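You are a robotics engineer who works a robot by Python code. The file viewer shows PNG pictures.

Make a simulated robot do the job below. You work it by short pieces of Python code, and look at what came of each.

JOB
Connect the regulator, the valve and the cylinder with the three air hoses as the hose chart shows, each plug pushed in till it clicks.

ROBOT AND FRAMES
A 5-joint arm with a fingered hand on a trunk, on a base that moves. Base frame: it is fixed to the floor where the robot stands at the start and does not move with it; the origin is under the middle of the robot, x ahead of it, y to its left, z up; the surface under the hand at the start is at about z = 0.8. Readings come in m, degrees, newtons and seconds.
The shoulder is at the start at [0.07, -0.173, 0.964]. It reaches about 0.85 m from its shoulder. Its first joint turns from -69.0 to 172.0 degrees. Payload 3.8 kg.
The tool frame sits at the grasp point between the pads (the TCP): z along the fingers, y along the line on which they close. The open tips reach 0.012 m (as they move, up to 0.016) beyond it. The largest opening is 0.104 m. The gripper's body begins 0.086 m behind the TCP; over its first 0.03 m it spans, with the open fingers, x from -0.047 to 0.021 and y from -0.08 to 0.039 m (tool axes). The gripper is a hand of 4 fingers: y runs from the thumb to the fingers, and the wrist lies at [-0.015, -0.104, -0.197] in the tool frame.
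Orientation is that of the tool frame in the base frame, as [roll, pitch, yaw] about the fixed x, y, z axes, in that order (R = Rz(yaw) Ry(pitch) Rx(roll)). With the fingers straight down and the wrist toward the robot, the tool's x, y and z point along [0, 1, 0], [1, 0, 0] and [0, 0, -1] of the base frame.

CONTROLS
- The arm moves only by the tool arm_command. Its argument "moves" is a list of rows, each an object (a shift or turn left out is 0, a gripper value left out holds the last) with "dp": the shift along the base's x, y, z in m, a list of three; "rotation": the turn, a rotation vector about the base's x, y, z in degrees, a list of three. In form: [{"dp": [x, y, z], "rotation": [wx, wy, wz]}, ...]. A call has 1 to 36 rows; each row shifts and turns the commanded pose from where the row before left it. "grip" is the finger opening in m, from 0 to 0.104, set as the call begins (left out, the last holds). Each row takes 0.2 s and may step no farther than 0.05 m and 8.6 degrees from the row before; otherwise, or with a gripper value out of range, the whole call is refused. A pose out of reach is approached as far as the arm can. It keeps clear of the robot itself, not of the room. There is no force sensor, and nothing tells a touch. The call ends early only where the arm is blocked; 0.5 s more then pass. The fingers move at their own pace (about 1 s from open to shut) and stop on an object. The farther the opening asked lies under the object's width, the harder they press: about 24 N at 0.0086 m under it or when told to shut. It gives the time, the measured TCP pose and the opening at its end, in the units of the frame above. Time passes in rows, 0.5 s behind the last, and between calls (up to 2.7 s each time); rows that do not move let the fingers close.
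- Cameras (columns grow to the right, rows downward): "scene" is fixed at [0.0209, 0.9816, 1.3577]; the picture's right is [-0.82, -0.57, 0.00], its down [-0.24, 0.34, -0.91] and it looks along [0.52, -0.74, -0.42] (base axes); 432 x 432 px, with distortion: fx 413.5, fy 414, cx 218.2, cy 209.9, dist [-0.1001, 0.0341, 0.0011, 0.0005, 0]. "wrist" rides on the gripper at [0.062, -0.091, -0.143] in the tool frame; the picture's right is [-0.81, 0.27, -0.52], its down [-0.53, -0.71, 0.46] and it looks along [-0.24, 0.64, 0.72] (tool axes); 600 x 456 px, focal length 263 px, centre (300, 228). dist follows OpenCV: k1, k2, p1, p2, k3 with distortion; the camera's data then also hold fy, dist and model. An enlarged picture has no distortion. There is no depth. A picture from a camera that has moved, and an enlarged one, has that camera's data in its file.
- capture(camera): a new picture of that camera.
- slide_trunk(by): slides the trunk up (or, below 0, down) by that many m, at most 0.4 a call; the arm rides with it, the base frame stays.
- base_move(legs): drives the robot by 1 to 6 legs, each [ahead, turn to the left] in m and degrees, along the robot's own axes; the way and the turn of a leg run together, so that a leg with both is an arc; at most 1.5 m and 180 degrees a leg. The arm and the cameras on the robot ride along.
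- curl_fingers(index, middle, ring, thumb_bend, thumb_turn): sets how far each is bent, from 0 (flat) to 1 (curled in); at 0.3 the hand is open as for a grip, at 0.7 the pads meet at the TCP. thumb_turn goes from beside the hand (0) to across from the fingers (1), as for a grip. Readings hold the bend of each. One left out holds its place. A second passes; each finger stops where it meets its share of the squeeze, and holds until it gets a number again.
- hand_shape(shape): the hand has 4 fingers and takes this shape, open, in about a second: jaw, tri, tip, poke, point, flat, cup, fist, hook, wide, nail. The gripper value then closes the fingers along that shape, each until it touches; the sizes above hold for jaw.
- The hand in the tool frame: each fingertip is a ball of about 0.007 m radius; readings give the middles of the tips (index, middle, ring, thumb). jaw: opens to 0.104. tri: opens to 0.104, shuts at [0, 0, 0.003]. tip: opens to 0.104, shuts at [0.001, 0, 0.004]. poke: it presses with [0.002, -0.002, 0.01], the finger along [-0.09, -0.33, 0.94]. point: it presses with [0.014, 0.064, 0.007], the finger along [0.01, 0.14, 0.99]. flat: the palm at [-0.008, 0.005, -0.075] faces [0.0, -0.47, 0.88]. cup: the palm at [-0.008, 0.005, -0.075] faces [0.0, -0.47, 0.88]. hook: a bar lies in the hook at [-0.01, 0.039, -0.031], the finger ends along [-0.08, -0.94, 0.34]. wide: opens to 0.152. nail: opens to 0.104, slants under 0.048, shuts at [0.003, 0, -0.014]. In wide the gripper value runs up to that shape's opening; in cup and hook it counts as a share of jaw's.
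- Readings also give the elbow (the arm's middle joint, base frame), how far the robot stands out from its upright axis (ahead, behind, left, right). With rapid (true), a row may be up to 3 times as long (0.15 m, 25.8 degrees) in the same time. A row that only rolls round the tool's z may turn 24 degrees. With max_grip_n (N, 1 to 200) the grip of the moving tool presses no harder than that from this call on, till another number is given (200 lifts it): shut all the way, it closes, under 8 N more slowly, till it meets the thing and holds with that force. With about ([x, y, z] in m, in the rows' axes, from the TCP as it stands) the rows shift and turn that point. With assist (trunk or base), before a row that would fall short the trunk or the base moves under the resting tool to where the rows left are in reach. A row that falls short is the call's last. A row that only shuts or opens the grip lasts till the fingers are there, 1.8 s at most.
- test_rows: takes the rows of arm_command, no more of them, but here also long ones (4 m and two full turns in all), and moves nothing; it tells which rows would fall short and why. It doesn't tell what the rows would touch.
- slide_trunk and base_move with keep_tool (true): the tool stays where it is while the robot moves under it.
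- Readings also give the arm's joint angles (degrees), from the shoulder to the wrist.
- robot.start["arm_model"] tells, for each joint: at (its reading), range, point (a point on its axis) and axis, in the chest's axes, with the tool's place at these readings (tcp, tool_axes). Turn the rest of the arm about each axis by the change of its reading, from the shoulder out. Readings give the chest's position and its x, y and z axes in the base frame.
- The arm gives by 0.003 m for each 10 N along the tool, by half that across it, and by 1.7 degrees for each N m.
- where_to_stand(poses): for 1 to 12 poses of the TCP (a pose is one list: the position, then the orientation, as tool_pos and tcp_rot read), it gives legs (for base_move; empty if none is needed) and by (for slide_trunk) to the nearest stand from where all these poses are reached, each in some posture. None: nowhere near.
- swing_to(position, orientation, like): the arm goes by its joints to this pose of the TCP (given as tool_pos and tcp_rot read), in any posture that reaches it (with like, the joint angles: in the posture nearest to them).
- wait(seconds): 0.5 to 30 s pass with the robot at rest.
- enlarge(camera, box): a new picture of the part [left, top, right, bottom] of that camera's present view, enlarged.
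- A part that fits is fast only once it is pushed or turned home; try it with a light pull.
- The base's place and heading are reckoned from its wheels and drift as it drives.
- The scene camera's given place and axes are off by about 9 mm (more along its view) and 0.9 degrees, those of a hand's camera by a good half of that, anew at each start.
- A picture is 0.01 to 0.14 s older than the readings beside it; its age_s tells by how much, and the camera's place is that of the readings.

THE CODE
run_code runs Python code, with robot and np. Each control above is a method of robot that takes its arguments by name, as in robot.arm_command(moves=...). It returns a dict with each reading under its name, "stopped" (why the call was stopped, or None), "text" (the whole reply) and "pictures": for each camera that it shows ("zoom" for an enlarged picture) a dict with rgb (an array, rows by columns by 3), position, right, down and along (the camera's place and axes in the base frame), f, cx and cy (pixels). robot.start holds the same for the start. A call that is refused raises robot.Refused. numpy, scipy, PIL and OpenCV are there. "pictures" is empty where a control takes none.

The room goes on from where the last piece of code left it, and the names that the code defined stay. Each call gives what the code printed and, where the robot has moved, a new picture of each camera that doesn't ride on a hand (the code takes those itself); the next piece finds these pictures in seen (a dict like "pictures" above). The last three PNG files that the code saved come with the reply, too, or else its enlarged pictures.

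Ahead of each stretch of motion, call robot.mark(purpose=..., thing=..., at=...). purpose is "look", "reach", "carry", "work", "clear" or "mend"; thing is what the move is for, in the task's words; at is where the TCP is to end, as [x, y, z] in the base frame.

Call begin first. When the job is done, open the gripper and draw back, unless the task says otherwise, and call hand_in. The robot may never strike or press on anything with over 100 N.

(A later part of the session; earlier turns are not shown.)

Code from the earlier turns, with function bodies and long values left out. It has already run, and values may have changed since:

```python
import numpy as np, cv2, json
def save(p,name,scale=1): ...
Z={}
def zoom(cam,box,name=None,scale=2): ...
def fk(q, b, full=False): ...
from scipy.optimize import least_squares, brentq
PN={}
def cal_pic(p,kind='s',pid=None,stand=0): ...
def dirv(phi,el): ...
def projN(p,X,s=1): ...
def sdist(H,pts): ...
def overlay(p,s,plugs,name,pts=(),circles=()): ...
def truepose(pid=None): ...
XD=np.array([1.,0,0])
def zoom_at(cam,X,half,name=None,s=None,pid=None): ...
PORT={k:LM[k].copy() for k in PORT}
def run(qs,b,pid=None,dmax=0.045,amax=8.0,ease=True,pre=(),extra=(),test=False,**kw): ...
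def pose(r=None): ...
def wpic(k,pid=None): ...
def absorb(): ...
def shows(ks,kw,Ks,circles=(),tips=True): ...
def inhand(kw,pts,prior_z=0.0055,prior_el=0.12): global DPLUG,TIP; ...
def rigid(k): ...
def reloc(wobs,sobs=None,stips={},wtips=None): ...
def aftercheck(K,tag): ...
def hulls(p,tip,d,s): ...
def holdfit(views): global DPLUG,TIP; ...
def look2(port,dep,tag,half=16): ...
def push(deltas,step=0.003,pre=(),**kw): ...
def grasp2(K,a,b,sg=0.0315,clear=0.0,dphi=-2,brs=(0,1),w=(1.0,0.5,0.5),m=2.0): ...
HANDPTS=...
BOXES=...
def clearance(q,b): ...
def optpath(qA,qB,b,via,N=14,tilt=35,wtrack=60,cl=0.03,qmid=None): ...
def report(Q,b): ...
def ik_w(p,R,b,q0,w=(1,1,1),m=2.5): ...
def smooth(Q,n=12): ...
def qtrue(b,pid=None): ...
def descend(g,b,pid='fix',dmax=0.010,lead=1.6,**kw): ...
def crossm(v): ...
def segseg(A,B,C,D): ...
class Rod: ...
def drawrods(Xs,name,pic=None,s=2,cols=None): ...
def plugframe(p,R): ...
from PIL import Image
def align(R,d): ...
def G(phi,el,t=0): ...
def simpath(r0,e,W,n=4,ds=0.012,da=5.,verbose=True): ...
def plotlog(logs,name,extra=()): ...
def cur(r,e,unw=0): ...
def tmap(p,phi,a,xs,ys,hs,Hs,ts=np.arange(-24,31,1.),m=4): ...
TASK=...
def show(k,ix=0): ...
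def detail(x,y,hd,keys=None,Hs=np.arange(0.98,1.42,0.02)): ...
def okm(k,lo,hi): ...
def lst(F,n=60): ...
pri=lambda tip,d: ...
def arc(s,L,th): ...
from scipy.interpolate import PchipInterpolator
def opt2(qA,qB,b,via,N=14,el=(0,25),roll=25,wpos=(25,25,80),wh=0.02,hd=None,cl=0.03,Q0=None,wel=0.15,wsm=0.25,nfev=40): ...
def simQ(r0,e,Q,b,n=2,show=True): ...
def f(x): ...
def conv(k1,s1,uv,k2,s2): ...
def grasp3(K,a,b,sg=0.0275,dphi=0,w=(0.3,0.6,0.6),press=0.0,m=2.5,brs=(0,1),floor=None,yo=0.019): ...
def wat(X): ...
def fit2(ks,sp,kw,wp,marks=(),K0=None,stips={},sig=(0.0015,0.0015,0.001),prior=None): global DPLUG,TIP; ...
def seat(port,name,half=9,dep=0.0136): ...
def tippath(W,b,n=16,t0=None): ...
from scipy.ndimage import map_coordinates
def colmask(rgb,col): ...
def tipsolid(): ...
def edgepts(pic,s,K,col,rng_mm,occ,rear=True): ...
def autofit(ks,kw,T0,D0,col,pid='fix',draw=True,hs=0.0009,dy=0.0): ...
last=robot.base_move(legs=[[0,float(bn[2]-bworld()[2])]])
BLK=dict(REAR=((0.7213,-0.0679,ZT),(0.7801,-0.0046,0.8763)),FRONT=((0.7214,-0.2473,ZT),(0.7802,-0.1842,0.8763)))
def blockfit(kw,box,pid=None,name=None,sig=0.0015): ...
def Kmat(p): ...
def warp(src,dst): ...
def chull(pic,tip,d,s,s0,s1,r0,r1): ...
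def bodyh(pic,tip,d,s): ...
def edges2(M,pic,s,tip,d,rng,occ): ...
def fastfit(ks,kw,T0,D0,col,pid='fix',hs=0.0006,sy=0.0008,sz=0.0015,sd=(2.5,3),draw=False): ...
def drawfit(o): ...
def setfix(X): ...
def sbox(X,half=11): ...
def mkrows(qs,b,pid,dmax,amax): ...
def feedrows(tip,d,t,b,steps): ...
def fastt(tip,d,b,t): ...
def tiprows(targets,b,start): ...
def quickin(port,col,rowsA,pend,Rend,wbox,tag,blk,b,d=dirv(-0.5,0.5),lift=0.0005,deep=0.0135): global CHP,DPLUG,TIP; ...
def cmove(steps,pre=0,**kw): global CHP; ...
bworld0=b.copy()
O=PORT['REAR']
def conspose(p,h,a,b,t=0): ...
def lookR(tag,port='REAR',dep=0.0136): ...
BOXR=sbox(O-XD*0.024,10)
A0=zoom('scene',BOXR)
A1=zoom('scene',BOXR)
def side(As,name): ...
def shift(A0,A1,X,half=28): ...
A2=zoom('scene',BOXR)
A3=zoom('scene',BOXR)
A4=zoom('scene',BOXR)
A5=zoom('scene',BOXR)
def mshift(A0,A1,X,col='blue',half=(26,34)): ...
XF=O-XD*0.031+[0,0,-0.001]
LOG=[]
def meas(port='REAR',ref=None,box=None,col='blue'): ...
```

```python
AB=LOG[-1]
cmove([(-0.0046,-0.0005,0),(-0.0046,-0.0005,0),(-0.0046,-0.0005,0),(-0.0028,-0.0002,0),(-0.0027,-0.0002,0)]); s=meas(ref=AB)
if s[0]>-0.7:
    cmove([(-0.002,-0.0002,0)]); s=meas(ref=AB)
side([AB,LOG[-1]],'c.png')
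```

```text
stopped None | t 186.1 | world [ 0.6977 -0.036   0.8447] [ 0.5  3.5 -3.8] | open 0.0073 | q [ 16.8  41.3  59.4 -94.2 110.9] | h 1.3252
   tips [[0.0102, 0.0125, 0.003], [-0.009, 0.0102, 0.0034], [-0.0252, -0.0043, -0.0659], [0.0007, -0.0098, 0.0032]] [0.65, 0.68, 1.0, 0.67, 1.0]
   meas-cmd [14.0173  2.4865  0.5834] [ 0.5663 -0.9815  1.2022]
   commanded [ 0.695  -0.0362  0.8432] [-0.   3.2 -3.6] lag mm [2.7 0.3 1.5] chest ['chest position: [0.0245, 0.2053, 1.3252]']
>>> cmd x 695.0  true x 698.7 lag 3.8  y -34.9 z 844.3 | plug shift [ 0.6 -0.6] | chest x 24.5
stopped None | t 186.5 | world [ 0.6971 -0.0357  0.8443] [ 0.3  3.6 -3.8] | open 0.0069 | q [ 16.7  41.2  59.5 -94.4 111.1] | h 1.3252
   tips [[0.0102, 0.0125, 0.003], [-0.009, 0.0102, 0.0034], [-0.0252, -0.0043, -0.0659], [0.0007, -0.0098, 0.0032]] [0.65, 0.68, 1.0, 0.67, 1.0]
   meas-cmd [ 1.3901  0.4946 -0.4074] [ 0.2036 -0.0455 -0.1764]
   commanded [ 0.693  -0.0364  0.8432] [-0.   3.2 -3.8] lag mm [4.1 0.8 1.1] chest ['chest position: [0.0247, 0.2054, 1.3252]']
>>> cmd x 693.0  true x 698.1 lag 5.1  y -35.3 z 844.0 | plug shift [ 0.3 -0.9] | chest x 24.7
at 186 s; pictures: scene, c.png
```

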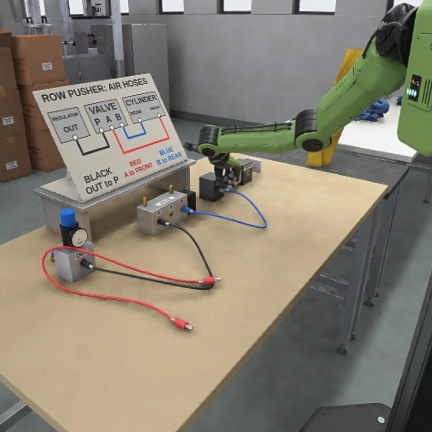

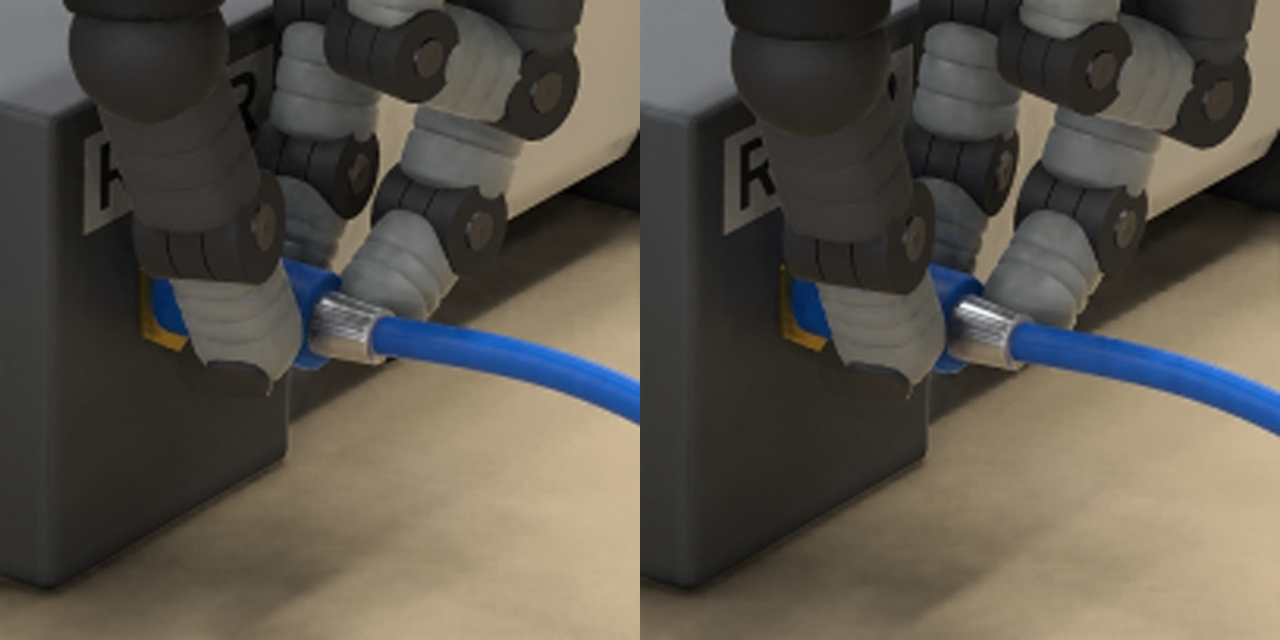

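```python
cmove([(-0.0025,-0.0002,0)]); s=meas(ref=AB)
side([AB,LOG[-1]],'c.png')
```

```text
stopped None | t 186.9 | world [ 0.6951 -0.0362  0.8444] [ 0.3  3.6 -4. ] | open 0.0069 | q [ 16.2  41.2  60.2 -94.7 111.5] | h 1.3252
   tips [[0.0102, 0.0125, 0.003], [-0.009, 0.0102, 0.0034], [-0.0252, -0.0043, -0.0659], [0.0007, -0.0098, 0.0032]] [0.65, 0.68, 1.0, 0.67, 1.0]
   meas-cmd [ 0.447  -0.3689  0.1356] [ 0.0088 -0.0818 -0.0435]
   commanded [ 0.6905 -0.0366  0.8432] [-0.   3.2 -4.1] lag mm [4.6 0.4 1.2] chest ['chest position: [0.0248, 0.2054, 1.3252]']
>>> cmd x 690.5  true x 696.4 lag 5.9  y -35.3 z 843.7 | plug shift [-0.95 -1.1 ] | chest x 24.8
at 187 s; pictures: scene, c.png
```

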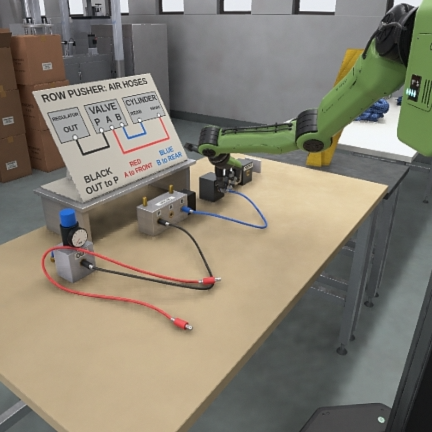

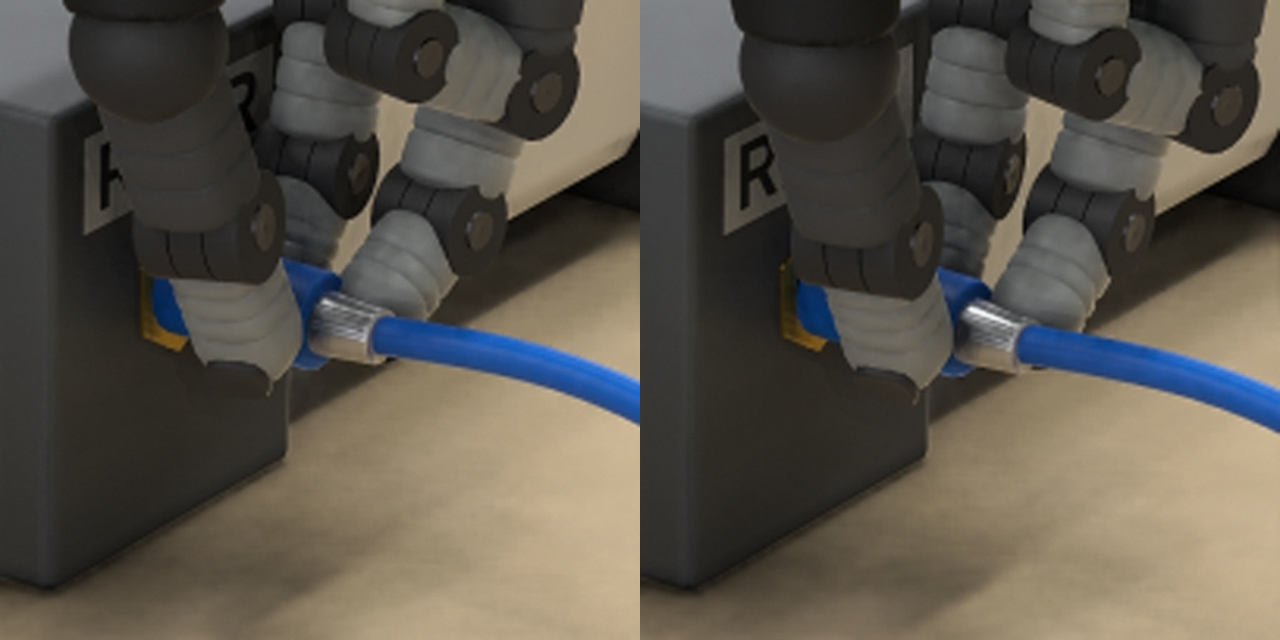

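```python
cmove([(0.005,0.0005,0),(0.005,0.0004,0),(0.0045,0.0003,0),(0.004,0.0003,0)]); s=meas(ref=AB)
side([AB,LOG[-1]],'c.png')
```

```text
stopped None | t 188.2 | world [ 0.7001 -0.0377  0.8446] [-0.7  2.5 -2.6] | open 0.0066 | q [ 20.2  40.9  54.  -92.6 109.3] | h 1.3259
   tips [[0.0076, 0.0122, 0.0038], [-0.0083, 0.0112, 0.0047], [-0.0252, -0.0043, -0.0659], [-0.0023, -0.0107, 0.0011]] [0.66, 0.67, 1.0, 0.67, 1.0]
   meas-cmd [-13.4833  -2.7591   0.1573] [-0.643   1.1467 -0.9299]
   commanded [ 0.709  -0.0351  0.8432] [-0.   3.2 -2. ] lag mm [-8.9 -2.5  1.4] chest ['chest position: [0.0189, 0.2046, 1.3259]']
>>> cmd x 709.0  true x 700.8 lag -8.1  y -37.1 z 843.7 | plug shift [-1.4 -0.4] | chest x 18.9
at 188 s; pictures: scene, c.png
```

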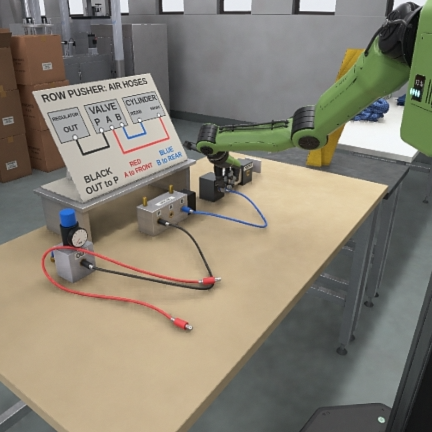

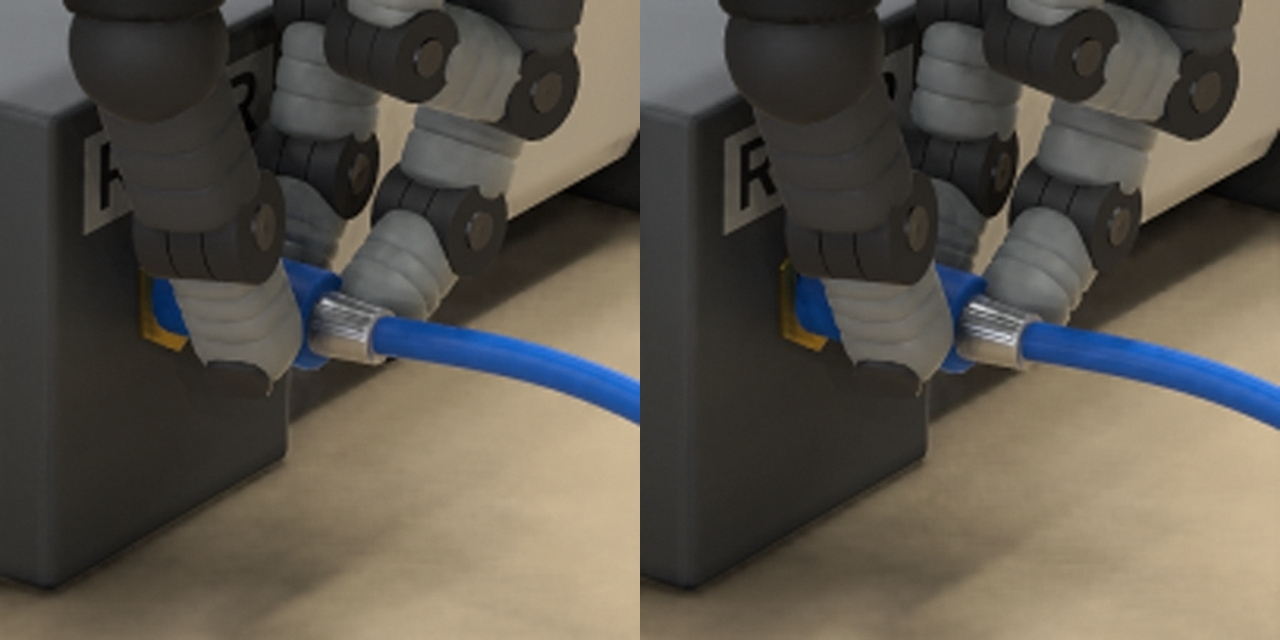

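```python
cmove([(0.001,0.0014,0.0004)]); s=meas(ref=AB)
side([AB,LOG[-1]],'c.png')
```

```text
stopped None | t 188.5 | world [ 0.6997 -0.038   0.8438] [-0.8  2.5 -2.6] | open 0.0063 | q [ 20.2  40.8  54.  -92.7 109.4] | h 1.3267
   tips [[0.0076, 0.0122, 0.0038], [-0.007, 0.0107, 0.004], [-0.0252, -0.0043, -0.0659], [-0.0009, -0.0103, 0.0025]] [0.66, 0.67, 1.0, 0.67, 1.0]
   meas-cmd [-1.4644 -1.6828 -1.1965] [-0.1861  0.0125 -0.1101]
   commanded [ 0.71   -0.0337  0.8436] [-0.   3.2 -1.8] lag mm [-10.3  -4.2   0.2] chest ['chest position: [0.0181, 0.2051, 1.3267]']
>>> cmd x 710.0  true x 699.6 lag -10.4  y -37.3 z 843.4 | plug shift [-1.1 -0.6] | chest x 18.1
at 189 s; pictures: scene, c.png
```

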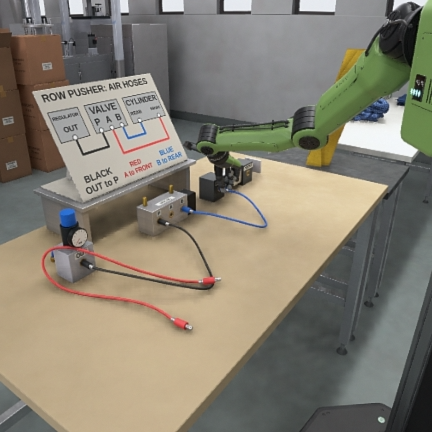

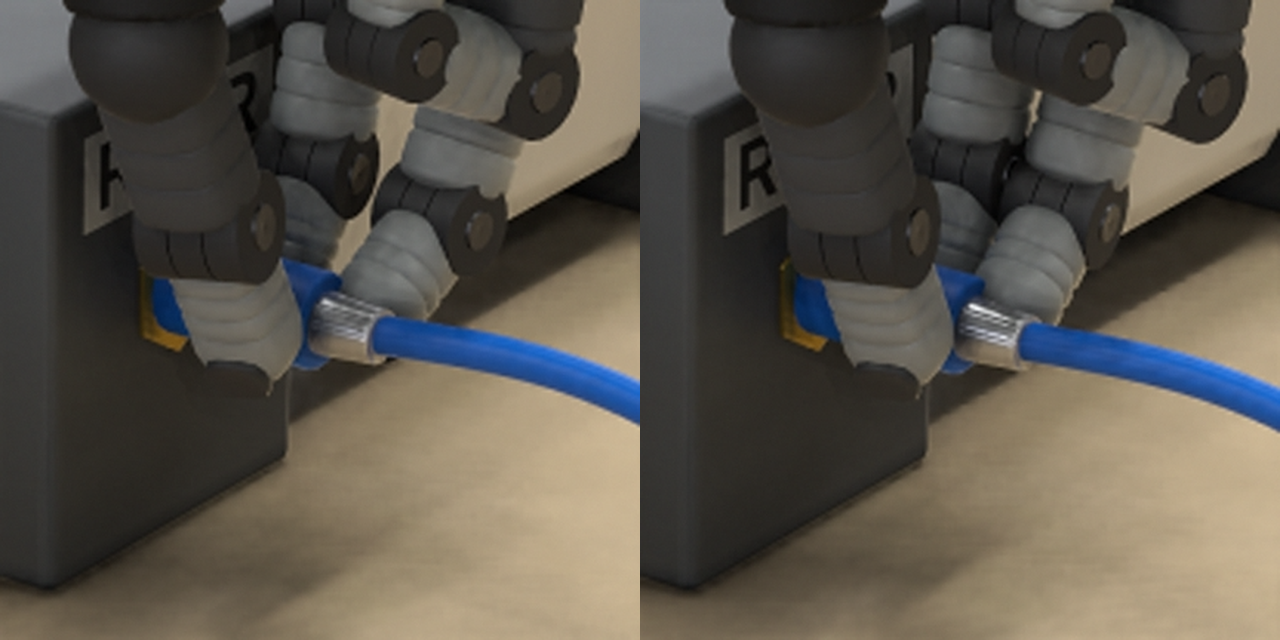

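```python
cmove([(-0.0042,-0.0012,0),(-0.0042,-0.001,0),(-0.004,-0.0006,0)])
cmove([(0,0,0)],grip=0.021)
A6=zoom('scene',BOXR); print(mshift(A5,A6,XF),A6['f'])
old=Z['vX']; oldp=wpic('vX')
lookR('Y',dep=0.0138)
side([A5,A6],'c.png')
```

```text
stopped None | t 189.4 | world [ 0.6975 -0.0374  0.8447] [-0.2  3.1 -3.7] | open 0.0059 | q [ 17.6  41.2  58.  -94.1 110.7] | h 1.3268
   tips [[0.0076, 0.0122, 0.0038], [-0.0064, 0.0092, 0.004], [-0.0252, -0.0043, -0.0659], [0.0012, -0.0116, 0.0032]] [0.66, 0.67, 1.0, 0.67, 1.0]
   meas-cmd [10.2193  3.2116  0.8696] [ 0.5168 -0.5604  0.6379]
   commanded [ 0.6976 -0.0365  0.8436] [-0.   3.2 -3.3] lag mm [-0.1 -0.9  1. ] chest ['chest position: [0.0222, 0.2054, 1.3268]']
stopped None | t 190.7 | world [ 0.6973 -0.0371  0.8438] [ 0.1  3.2 -3.6] | open 0.0219 | q [ 17.5  41.1  58.2 -94.  110.6] | h 1.3269
   tips [[0.0089, 0.0178, 0.0035], [-0.0081, 0.0177, 0.0042], [-0.0252, -0.0059, -0.0568], [-0.0004, -0.0187, 0.0033]] [0.62, 0.61, 0.96, 0.61, 1.0]
   meas-cmd [-0.2005  0.3565 -0.9098] [ 0.0759 -0.0901  0.2775]
   commanded [ 0.6976 -0.0365  0.8436] [-0.   3.2 -3.3] lag mm [-0.3 -0.5  0.1] chest ['chest position: [0.0223, 0.2054, 1.3269]']
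[1.15 0.4 ] 6099.8
block: n 68 hand fix mm [ 0.38  0.69 -0.39  0.3 ] rms px 1.4 sd [0.11 0.55 0.87 0.17]
true TCP [ 0.6976 -0.0364  0.8434]
at 191 s; pictures: scene, a.png, b.png, c.png
```

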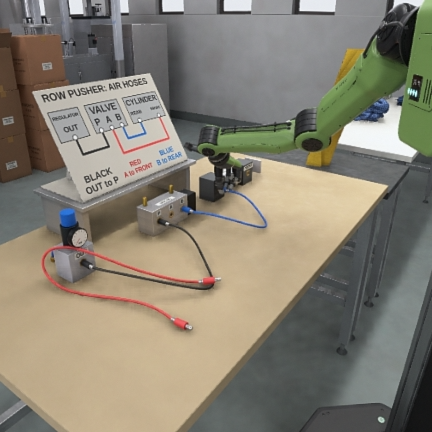

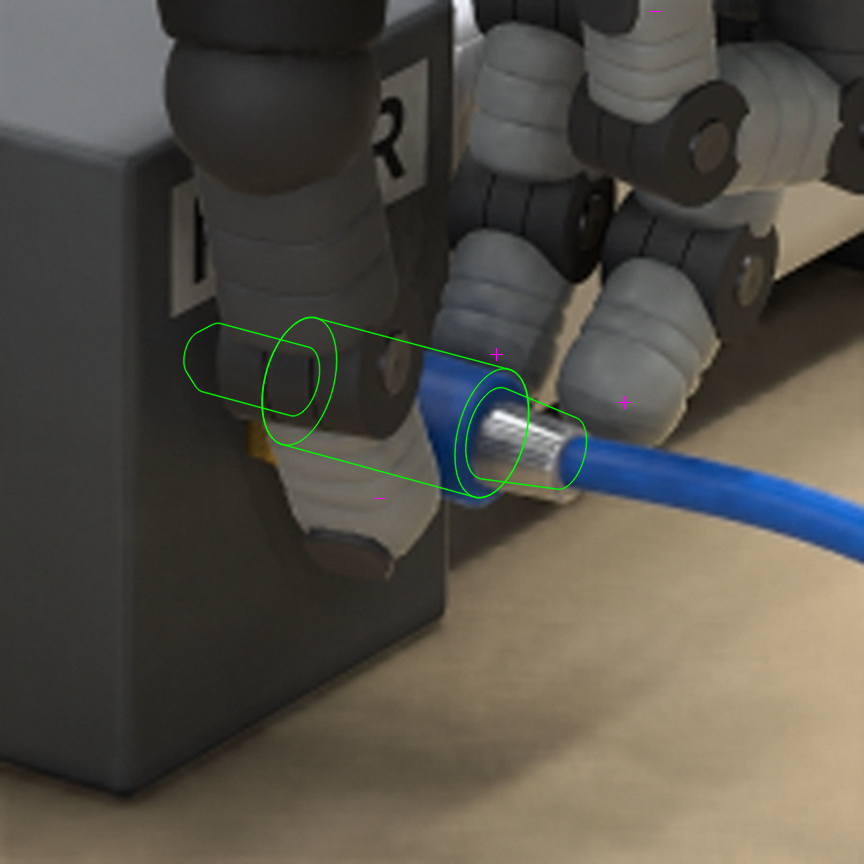

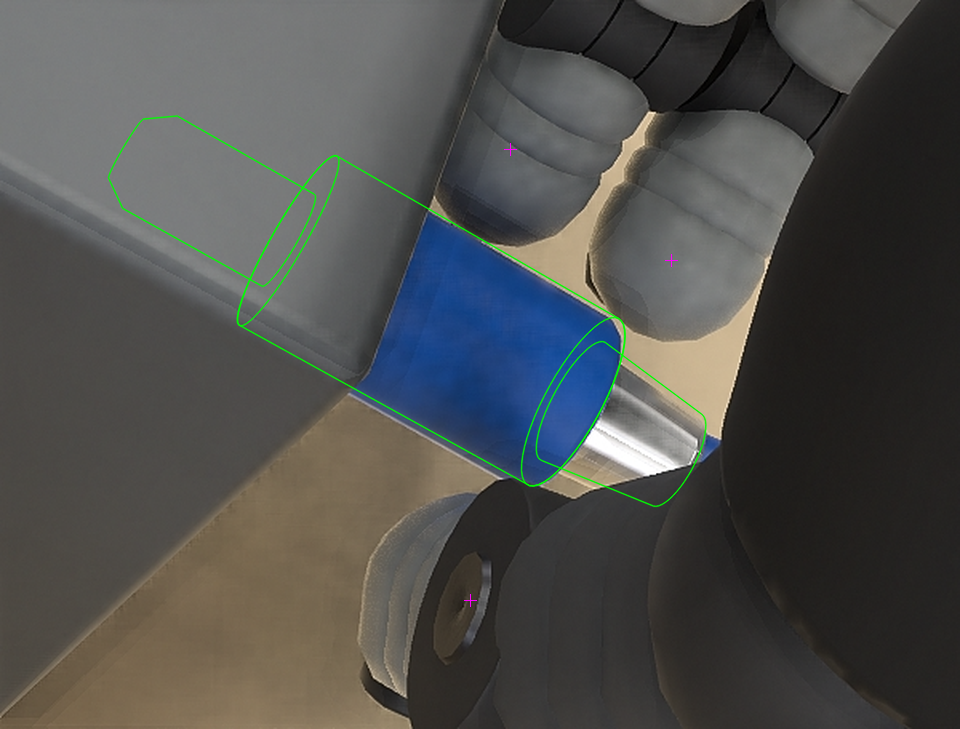

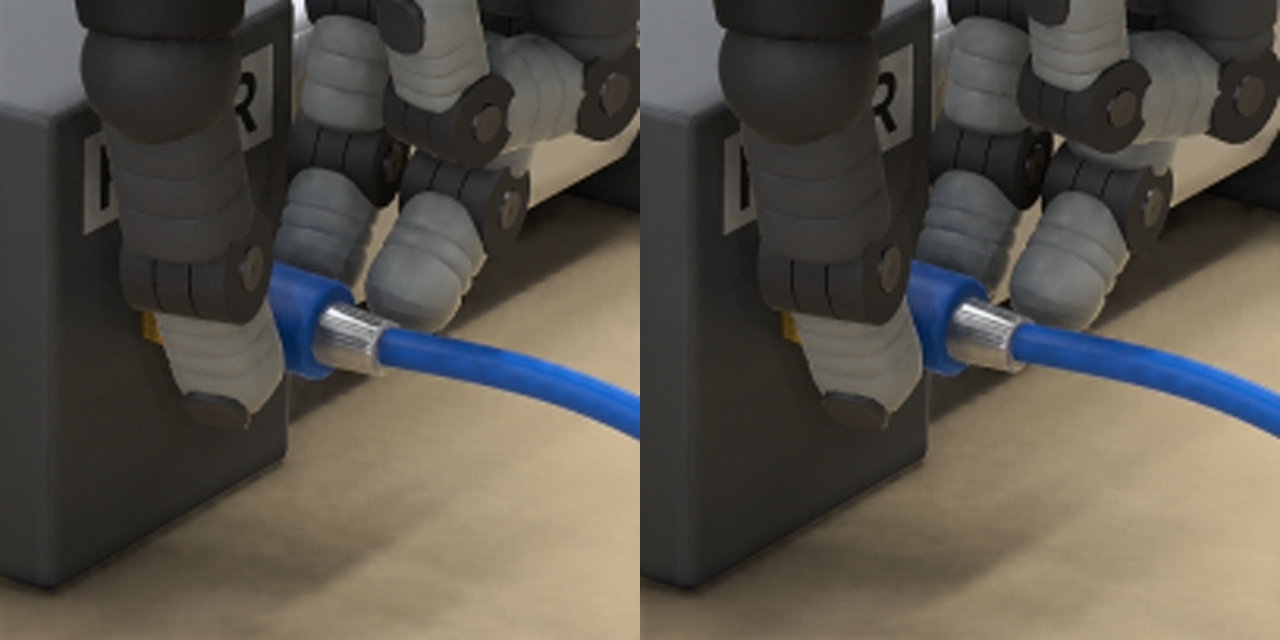

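```python
print({k:v for k,v in TASK.items()})
for hd in (46,50,54,58,62): detail(0.018,0.205,hd)
print(BOXES, HANDPTS, BLK)
```

```text
{'b2': ((np.float64(0.688028295171526), np.float64(0.15525091615935413), np.float64(0.8149994444807738)), 2.4, 12), 'B0': ((0.68, 0.154, 0.845), 0, 2), 'B': ((0.71, 0.154, 0.845), 0, 2), 'b1': ((np.float64(0.6686901546825988), np.float64(0.0224094630194948), np.float64(0.8129119390943182)), -31.4, 2), 'R0': ((0.685, -0.036, 0.845), -2, 1), 'R': ((0.71, -0.036, 0.845), -2, 1), 'r2': ((0.47, 0.374, 0.818), 213, 11), 'F0': ((0.655, -0.2156, 0.845), 0, 5), 'F': ((0.708, -0.2156, 0.845), 0, 5), 'r1': ((0.455, 0.215, 0.813), 95, 4), 'A': ((0.708, 0.204, 0.845), 0, 5)}
stand 0.018 0.205 46
      98 100 102 104 106 108 110 112 114 116 118 120 122 124 126 128 130 132 134 136 138 140
b2     .   .   .   .   .   .   .   .   .   .   .   .   .   .   4   5   6   7   8   9  10  12
B0     .   .   .   .   .   .   .   .   .   .   .   .   .   .   .   .   .   3   4   5   6   7
B      .   .   .   .   .   .   .   .   .   .   .   .   .   .   .   4   5   5   6   7   8  10
b1     .   .   .   .   .   .   .   .   .   .   .   .   .   .   .   .  -8  -7   .   .   .   .
R0     .   .   .   .   .   .   .   .   .   .   .   .   .   .   . -16 -15 -13 -11 -10  -8  -6
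R      .   .   .   .   .   .   .   .   .   .   .   .   . -15 -14 -13 -11 -10  -8  -6  -4   .
r2     .   .   .   .   .   .   .   .   .   .   .   .   .   .   .   .   .   .   .   .   .   .
F0     .   .   .   .   .   .   .   .   .   .   .   .   .   .   .   .   .   .   . -22 -19 -16
F      .   .   .   .   .   .   .   .   .   .   .   .   .   .   .   . -22 -19   .   .   .   .
r1     .   .   .   .   .   .   .   .   .   .   .   .   .   2   3   4   5   6   7   8   9  10
A      .   .   .   .   .   .   .   .   .   .   .   .   .   .   .   9   9  10  11  12  12  14
stand 0.018 0.205 50
      98 100 102 104 106 108 110 112 114 116 118 120 122 124 126 128 130 132 134 136 138 140
b2     .   .   .   .   .   .   .   .   .   .   .   .   .   .  -1   0   1   2   4   5   6   8
B0     .   .   .   .   .   .   .   .   .   .   .   .   .   .   .   .   .  -1   0   1   2   3
B      .   .   .   .   .   .   .   .   .   .   .   .   .   .   .  -1   0   1   2   3   4   6
b1     .   .   .   .   .   .   .   .   .   .   .   .   .   .   . -14 -12  -9   .   .   .   .
R0     .   .   .   .   .   .   .   .   .   .   .   .   .   .   . -22 -20 -18 -16 -14 -12 -10
R      .   .   .   .   .   .   .   .   .   .   .   .   . -21 -20 -18 -17 -15 -13 -11  -8   .
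r2     5   .   .   .   .   .   .   .   .   .   .   .   .   .   .   .   .   .   .   .   .   .
F0     .   .   .   .   .   .   .   .   .   .   .   .   .   .   .   .   .   .   .   . -23   .
F      .   .   .   .   .   .   .   .   .   .   .   .   .   .   .   .   . -23   .   .   .   .
r1     .   .   .   .   .   .   .   .   .   .   .   .   .   2   3   4   5   6   7   8   9  10
A      .   .   .   .   .   .   .   .   .   .   .   .   .   .   .   4   5   6   6   7   8  10
stand 0.018 0.205 54
      98 100 102 104 106 108 110 112 114 116 118 120 122 124 126 128 130 132 134 136 138 140
b2     .   .   .   .   .   .   .   .   .   .   .   .   .   .   .  -5  -4  -2  -1   0   2   3
B0     .   .   .   .   .   .   .   .   .   .   .   .   .   .   .   .   .  -6  -5  -4  -3  -1
B      .   .   .   .   .   .   .   .   .   .   .   .   .   .   .   .  -5  -4  -3  -1   0   2
b1     .   .   .   .   .   .   .   .   .   .   .   .   .   .   . -17   .   .   .   .   .   .
R0     .   .   .   .   .   .   .   .   .   .   .   .   .   .   .   .   . -23 -21 -19 -16 -14
R      .   .   .   .   .   .   .   .   .   .   .   .   .   .   .   . -22 -20 -17 -15 -12   .
r2     .   .   . -18 -12  -5   2   9   .   .   .   .   .   .   .   .   .   .   .   .   .   .
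F0     .   .   .   .   .   .   .   .   .   .   .   .   .   .   .   .   .   .   .   .   .   .
F      .   .   .   .   .   .   .   .   .   .   .   .   .   .   .   .   .   .   .   .   .   .
r1     .   .   .   .   .   .   .   .   .   .   .   .   .   2   3   4   5   6   7   8   9  10
A      .   .   .   .   .   .   .   .   .   .   .   .   .   .   .   .   0   1   2   3   4   6
stand 0.018 0.205 58
      98 100 102 104 106 108 110 112 114 116 118 120 122 124 126 128 130 132 134 136 138 140
b2     .   .   .   .   .   .   .   .   .   .   .   .   .   .   . -10  -9  -7  -6  -4  -3  -1
B0     .   .   .   .   .   .   .   .   .   .   .   .   .   .   .   .   .   . -10  -9  -7  -6
B      .   .   .   .   .   .   .   .   .   .   .   .   .   .   .   . -10  -9  -7  -6  -4  -2
b1     .   .   .   .   .   .   .   .   .   .   .   .   .   .   .   .   .   .   .   .   .   .
R0     .   .   .   .   .   .   .   .   .   .   .   .   .   .   .   .   .   .   . -23 -20 -17
R      .   .   .   .   .   .   .   .   .   .   .   .   .   .   .   .   .   . -22 -19   .   .
r2     .   .   .   .   .   . -22 -14  -5   4  12  19   .   .   .   .   .   .   .   .   .   .
F0     .   .   .   .   .   .   .   .   .   .   .   .   .   .   .   .   .   .   .   .   .   .
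F      .   .   .   .   .   .   .   .   .   .   .   .   .   .   .   .   .   .   .   .   .   .
r1     .   .   .   .   .   .   .   .   .   .   .   .   .   4   5   5   6   7   8   9   9  10
A      .   .   .   .   .   .   .   .   .   .   .   .   .   .   .   .  -5  -4  -3  -2   0   2
stand 0.018 0.205 62
      98 100 102 104 106 108 110 112 114 116 118 120 122 124 126 128 130 132 134 136 138 140
b2     .   .   .   .   .   .   .   .   .   .   .   .   .   .   . -16 -14 -12 -11  -9  -7  -5
B0     .   .   .   .   .   .   .   .   .   .   .   .   .   .   .   .   .   . -15 -14 -12 -10
B      .   .   .   .   .   .   .   .   .   .   .   .   .   .   .   . -15 -14 -12 -10  -8  -6
b1     .   .   .   .   .   .   .   .   .   .   .   .   .   .   .   .   .   .   .   .   .   .
R0     .   .   .   .   .   .   .   .   .   .   .   .   .   .   .   .   .   .   .   .   .   .
R      .   .   .   .   .   .   .   .   .   .   .   .   .   .   .   .   .   .   .   .   .   .
r2     .   .   .   .   .   .   .   .   . -16  -6   5   .   .   .   .   .   .   .   .   .   .
F0     .   .   .   .   .   .   .   .   .   .   .   .   .   .   .   .   .   .   .   .   .   .
F      .   .   .   .   .   .   .   .   .   .   .   .   .   .   .   .   .   .   .   .   .   .
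r1     .   .   .   .   .   .   .   .   .   .   .   .   .   .   .   7   8   8   9   9  10  10
A      .   .   .   .   .   .   .   .   .   .   .   .   .   .   .   . -10  -9  -8  -6  -4  -2
[((0.712, 0.475, 0.8), (0.78, 0.55, 0.965)), ((0.72, 0.08, 0.8), (0.78, 0.28, 0.88)), ((0.75, 0.135, 0.8), (0.775, 0.27, 0.908)), ((0.72, -0.3, 0.8), (0.78, 0.0, 0.88)), ((0.79, -0.04, 0.8), (1.05, 0.46, 0.935)), ((0.84, -0.02, 0.93), (1.05, 0.44, 1.05)), ((0.9, -0.02, 1.0), (1.05, 0.44, 1.2))] [((0, 0.02, 0.004), 0.009), ((0, -0.02, 0.004), 0.009), ((-0.025, 0.04, -0.025), 0.012), ((0.009, 0.045, -0.03), 0.012), ((-0.01, 0.02, -0.08), 0.04), ((0, -0.04, -0.07), 0.022), ((0.062, -0.091, -0.143), 0.035), ((-0.015, -0.104, -0.197), 0.055)] {'REAR': ((0.7213, -0.0679, 0.8015), (0.7801, -0.0046, 0.8763)), 'FRONT': ((0.7214, -0.2473, 0.8015), (0.7802, -0.1842, 0.8763))}
at 191 s; pictures: none, as the robot has not moved
```

```python
b=bworld0
def cpath(W,b,n=20,t0=0,p0=None):
    """W rows: TCP xyz, heading, lean"""
    W=np.array(W,float); s=np.r_[0,np.cumsum(np.linalg.norm(np.diff(W[:,:3],axis=0),axis=1)**0.75)]; F=PchipInterpolator(s,W); t=t0; qs=[]
    for w in F(np.linspace(0,s[-1],n)):
        o=conspose(w[:3],w[3],w[4],b,t); t=o[2]; qs.append(o[3])
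    return qs
p,R=truepose()
Q=cpath([(*p,0,3.2),(0.692,-0.036,0.866,0,4),(0.680,-0.005,0.885,0,5),(0.668,0.09,0.888,0,7),(0.665,0.153,0.872,0,7)],b,16,t0=-3)
report(Q,b)
for x,a in ((0.6965,3),(0.71,3)): print(conspose([x,0.154,0.8435],0,a,b,10)[2:])
```

```text
[ 18.  41.  58. -94. 110.] [ 0.698 -0.037  0.844] [ 0.  3. -3.] elbow [0.4  0.01 1.09] clear 0.003
[ 16.  42.  62. -97. 111.] [ 0.695 -0.037  0.856] [ 0.  4. -5.] elbow [0.4  0.   1.09] clear 0.009
[ 15.  42.  65. -99. 111.] [ 0.692 -0.036  0.866] [ 0.  4. -5.] elbow [ 0.4  -0.    1.09] clear 0.018
[  14.   43.   68. -102.  112.] [ 0.688 -0.03   0.875] [ 0.  4. -6.] elbow [ 0.39 -0.01  1.09] clear 0.023
[  14.   42.   72. -104.  113.] [ 0.684 -0.017  0.882] [ 0.  5. -5.] elbow [ 0.39 -0.    1.09] clear 0.027
[  14.   41.   74. -106.  114.] [ 0.68  -0.004  0.885] [ 0.  5. -5.] elbow [ 0.39 -0.    1.09] clear 0.031
[  14.   40.   76. -107.  114.] [0.677 0.011 0.886] [ 0.  5. -4.] elbow [0.39 0.   1.08] clear 0.034
[  14.   39.   77. -108.  115.] [0.675 0.027 0.887] [ 0.  6. -2.] elbow [0.39 0.01 1.08] clear 0.037
[  15.   38.   79. -109.  116.] [0.672 0.044 0.888] [ 0.  6. -1.] elbow [0.39 0.02 1.08] clear 0.041
[  15.   37.   80. -110.  117.] [0.671 0.062 0.888] [-0.  7.  1.] elbow [0.38 0.02 1.07] clear 0.04
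[  16.   35.   81. -111.  117.] [0.669 0.079 0.888] [-0.  7.  3.] elbow [0.38 0.03 1.07] clear 0.042
[  17.   34.   81. -111.  117.] [0.668 0.095 0.888] [-1.  7.  4.] elbow [0.38 0.04 1.07] clear 0.043
[  18.   32.   81. -111.  118.] [0.667 0.11  0.886] [-1.  7.  6.] elbow [0.38 0.05 1.06] clear 0.044
[  19.   31.   80. -111.  118.] [0.666 0.125 0.882] [-1.  7.  7.] elbow [0.38 0.06 1.06] clear 0.044
[  20.   30.   80. -110.  119.] [0.666 0.139 0.878] [-1.  7.  9.] elbow [0.38 0.07 1.06] clear 0.042
[  20.   28.   79. -109.  119.] [0.665 0.153 0.872] [-1.  7. 11.] elbow [0.38 0.07 1.06] clear 0.04
(np.float64(12.14146474687786), array([ 28.7954,  27.381 ,  60.0024, -99.7499, 114.4674]))
(np.float64(12.93347671968122), array([ 31.7436,  27.5897,  54.9296, -96.9949, 113.3355]))
at 191 s; pictures: none, as the robot has not moved
```

```python
robot.mark(purpose='mend',thing='blue hose plug in valve B',at=wat([0.665,0.153,0.872]))
r=run(Q,b,None,dmax=0.03,amax=5,grip=0.026)
OB=PORT['B']
Z['wk1']=zoom_at('wrist',OB-XD*0.018,45); Z['sk1']=zoom_at('scene',OB-XD*0.03+[0,0,0.012],22)
Z['wk2']=zoom_at('wrist',PORT['REAR']-XD*0.012,38,'c.png')
PN.pop('fix',None); shows('sk1','wk1',[(OB+XD*0.0112,XD)])
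```

```text
9 rows: every row is in reach
stopped None | t 193.0 | world [0.6634 0.1536 0.8728] [-1.4  7.1 10.5] | open 0.025 | q [  20.    28.3   79.6 -109.2  119.9] | h 1.3269
   tips [[0.0094, 0.0197, 0.004], [-0.0085, 0.0201, 0.0045], [-0.0256, -0.0072, -0.055], [-0.0003, -0.0212, 0.003]] [0.6, 0.6, 0.95, 0.6, 1.0]
   meas-cmd [-1.8466  0.708   0.6661] [ 0.0103 -0.2324 -0.0728]
at 193 s; pictures: scene, c.png, a.png, b.png
```

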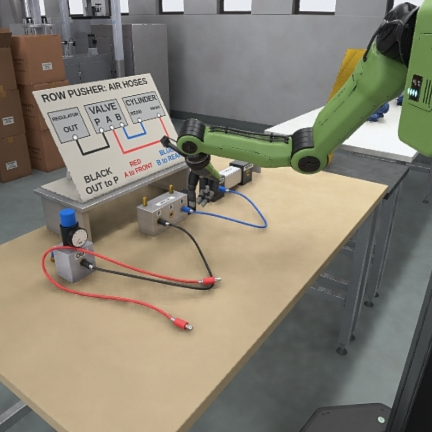

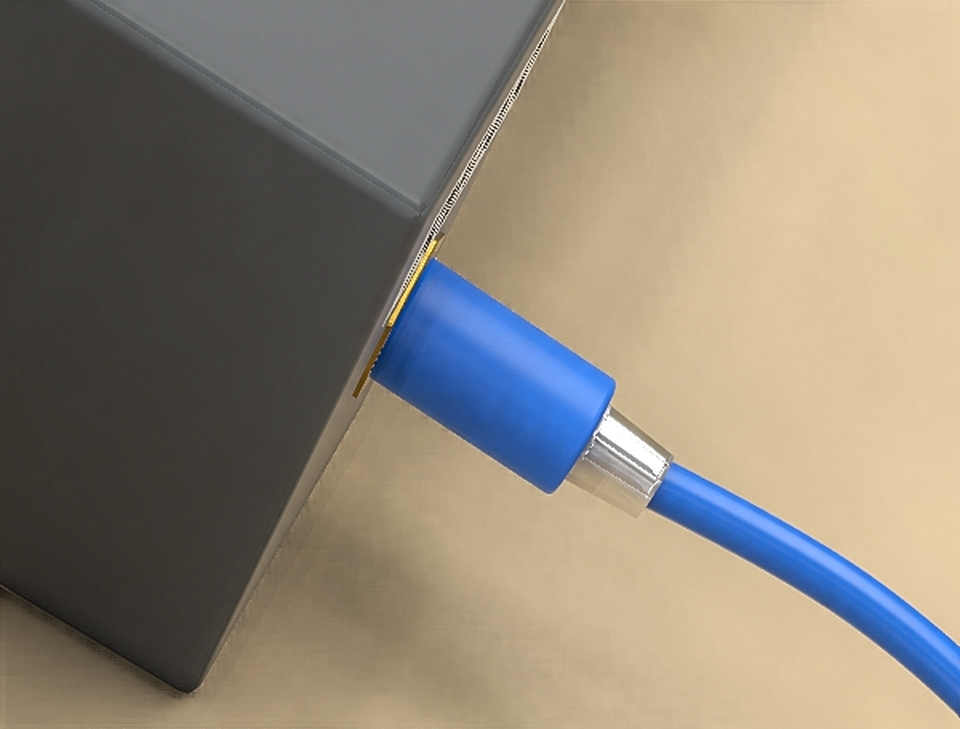

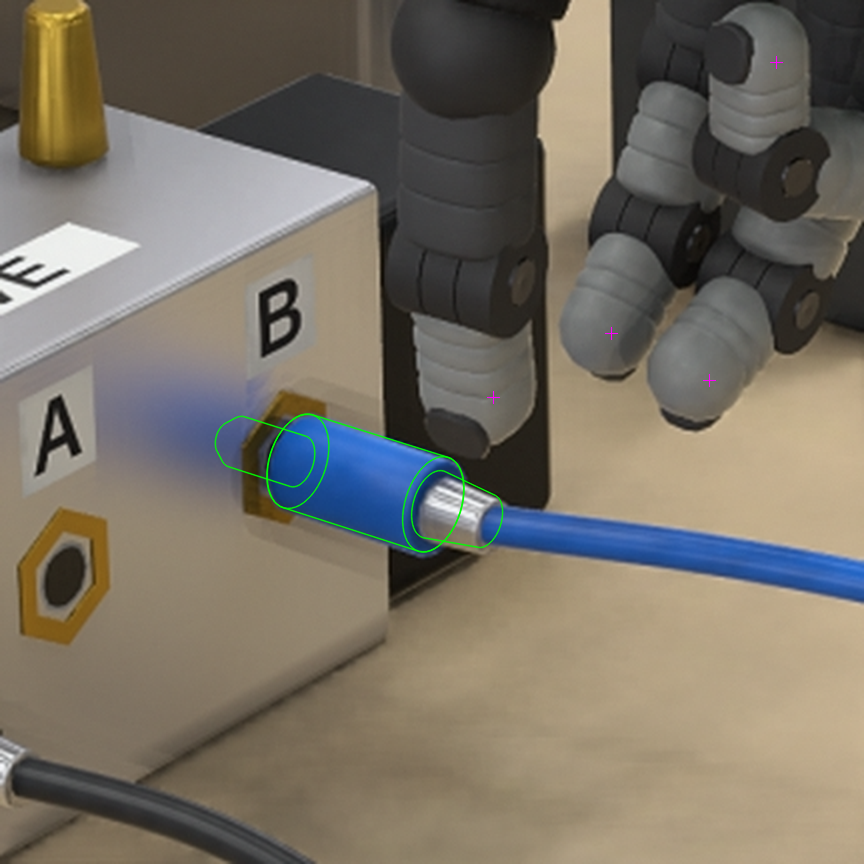

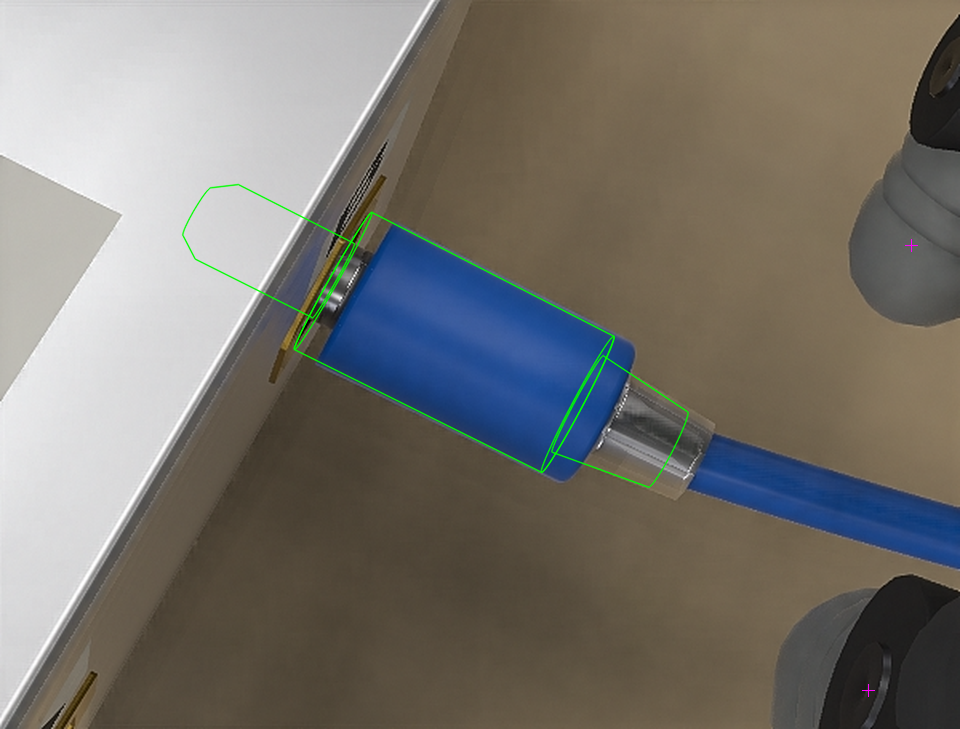

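```python
def plugfix(ks,kw,K0,col,sk=(0.6,0.6,0.6,2,2),sh=(3,2,1.2),draw=True,rngs=(5,4,2.5,1.5,1.0,0.7)):
    """fits a resting plug (prior K0) and the hand's offset"""
    PN.pop('fix',None); pw=wpic(kw); occ=tipsolid(); V=[(pw,1.6,1,0.4)]+([(cal_pic(Z[ks]),2,0,0.6)] if ks else [])
    Ms=[cv2.GaussianBlur(colmask(v[0]['rgb'],col).astype(np.float32),(0,0),0.8) for v in V]
    d0=K0[1]; x0=np.r_[K0[0]*1000,np.degrees([np.arctan2(d0[1],d0[0]),np.arcsin(d0[2])]),0,0,0]; x=x0.copy(); sg=np.r_[sk,sh]
    un=lambda x:(x[:3]/1000,dirv(x[3],x[4]),x[5:]/1000)
    def f(x):
        T,D,dl=un(x); r=[(x-x0)/sg]
        for (pic,s,u,g_),e in zip(V,E):
            if len(e): tip=T-u*dl; mm=((tip-pic['position'])@pic['along'])/pic['f']/s*1000; r.append((sdist(bodyh(pic,tip,D,s),e)*mm-0.05)/g_)
        return np.concatenate(r)
    for rng in rngs:
        T,D,dl=un(x); E=[edges2(M,pic,s,T-u*dl,D,rng,[(X+(1-u)*dl,r) for X,r in occ]) for M,(pic,s,u,_) in zip(Ms,V)]
        x=least_squares(f,x,loss='soft_l1',f_scale=1.5).x
    T,D,dl=un(x); r=f(x); print('tip',T,'phi,el',x[3:5].round(1),'hand fix',x[5:].round(2),'n',[len(e) for e in E],'rms',np.sqrt((r[8:]**2).mean()).round(2))
    setfix(truepose()[0]+dl)
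    if draw:
        for (pic,s,u,_),e,name in zip(V,E,('b.png','a.png')):
            overlay(pic,s,[(T-u*dl,D)],name,pts=[truepose()[0]+(1-u)*dl+truepose()[1]@np.array(f_) for f_ in last['fingertips']]); im=np.array(Image.open(name))
            for w in e: cv2.circle(im,(int(w[0]),int(w[1])),2,(255,255,0),-1)
            Image.fromarray(im).save(name)
    return T,D
KB=plugfix('sk1','wk1',(OB+XD*0.0112,XD),'blue'); print(truepose('fix')[0])
```

```text
tip [0.7312 0.1535 0.8409] phi,el [0.6 0.7] hand fix [2.2  0.08 1.05] n [83, 82] rms 0.19
[0.6656 0.1537 0.8739]
at 193 s; pictures: b.png, a.png
```

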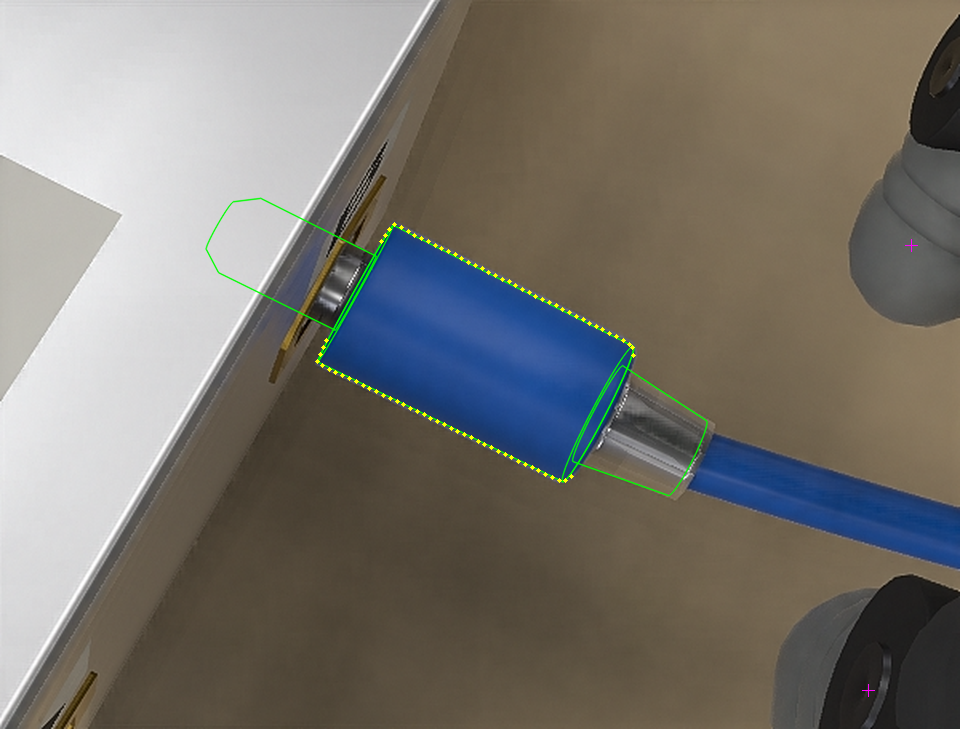

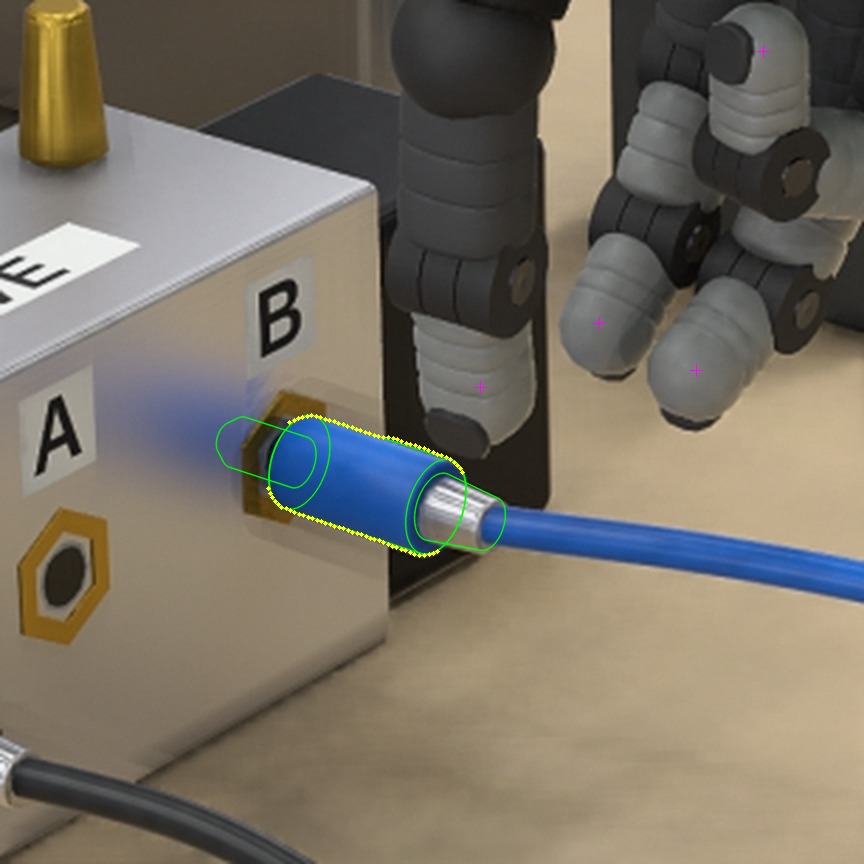

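```python
p,R=truepose('fix'); G_=np.array([0.6972,0.1526,0.8438])
robot.mark(purpose='reach',thing='blue hose plug in valve B',at=wat(G_))
Q=cpath([(*p,0,7.2),(0.684,0.1528,0.862,0.3,5.3),(*G_,0.8,3.2)],b,12,t0=11)
r=run(Q,b,'fix',dmax=0.014,amax=4)
CHP=fk(Q[-1],b)
Z['wk3']=zoom_at('wrist',OB-XD*0.022,40); Z['sk3']=zoom_at('scene',OB-XD*0.022,16)
plugfix('sk3','wk3',KB,'blue',sk=(0.1,0.1,0.1,0.3,0.3),sh=(1.5,1.5,1.2),rngs=(3,2,1.5,1,0.7)); print(truepose('fix')[0],CHP[0]); p,R=truepose('fix'); print('plug s=34 in tool',R.T@(KB[0]-KB[1]*0.034-p))
```

```text
5 rows: every row is in reach
stopped None | t 194.5 | world [0.6963 0.1521 0.8423] [ 0.1  3.2 11.9] | open 0.025 | q [ 28.   27.6  61.  -99.6 114.1] | h 1.3269
   tips [[0.0094, 0.0197, 0.004], [-0.0085, 0.0201, 0.0045], [-0.0256, -0.0072, -0.055], [-0.0003, -0.0212, 0.003]] [0.6, 0.6, 0.95, 0.6, 1.0]
   meas-cmd [ 1.0801 -0.3015 -0.5514] [-0.1251 -0.0736 -0.0128]
tip [0.7312 0.1535 0.8409] phi,el [0.6 0.8] hand fix [1.88 1.4  2.08] n [62, 38] rms 0.28
[0.6982 0.1535 0.8444] [0.6974 0.1525 0.8439]
plug s=34 in tool [-0.0012  0.0011  0.0037]
at 194 s; pictures: scene, b.png, a.png
```

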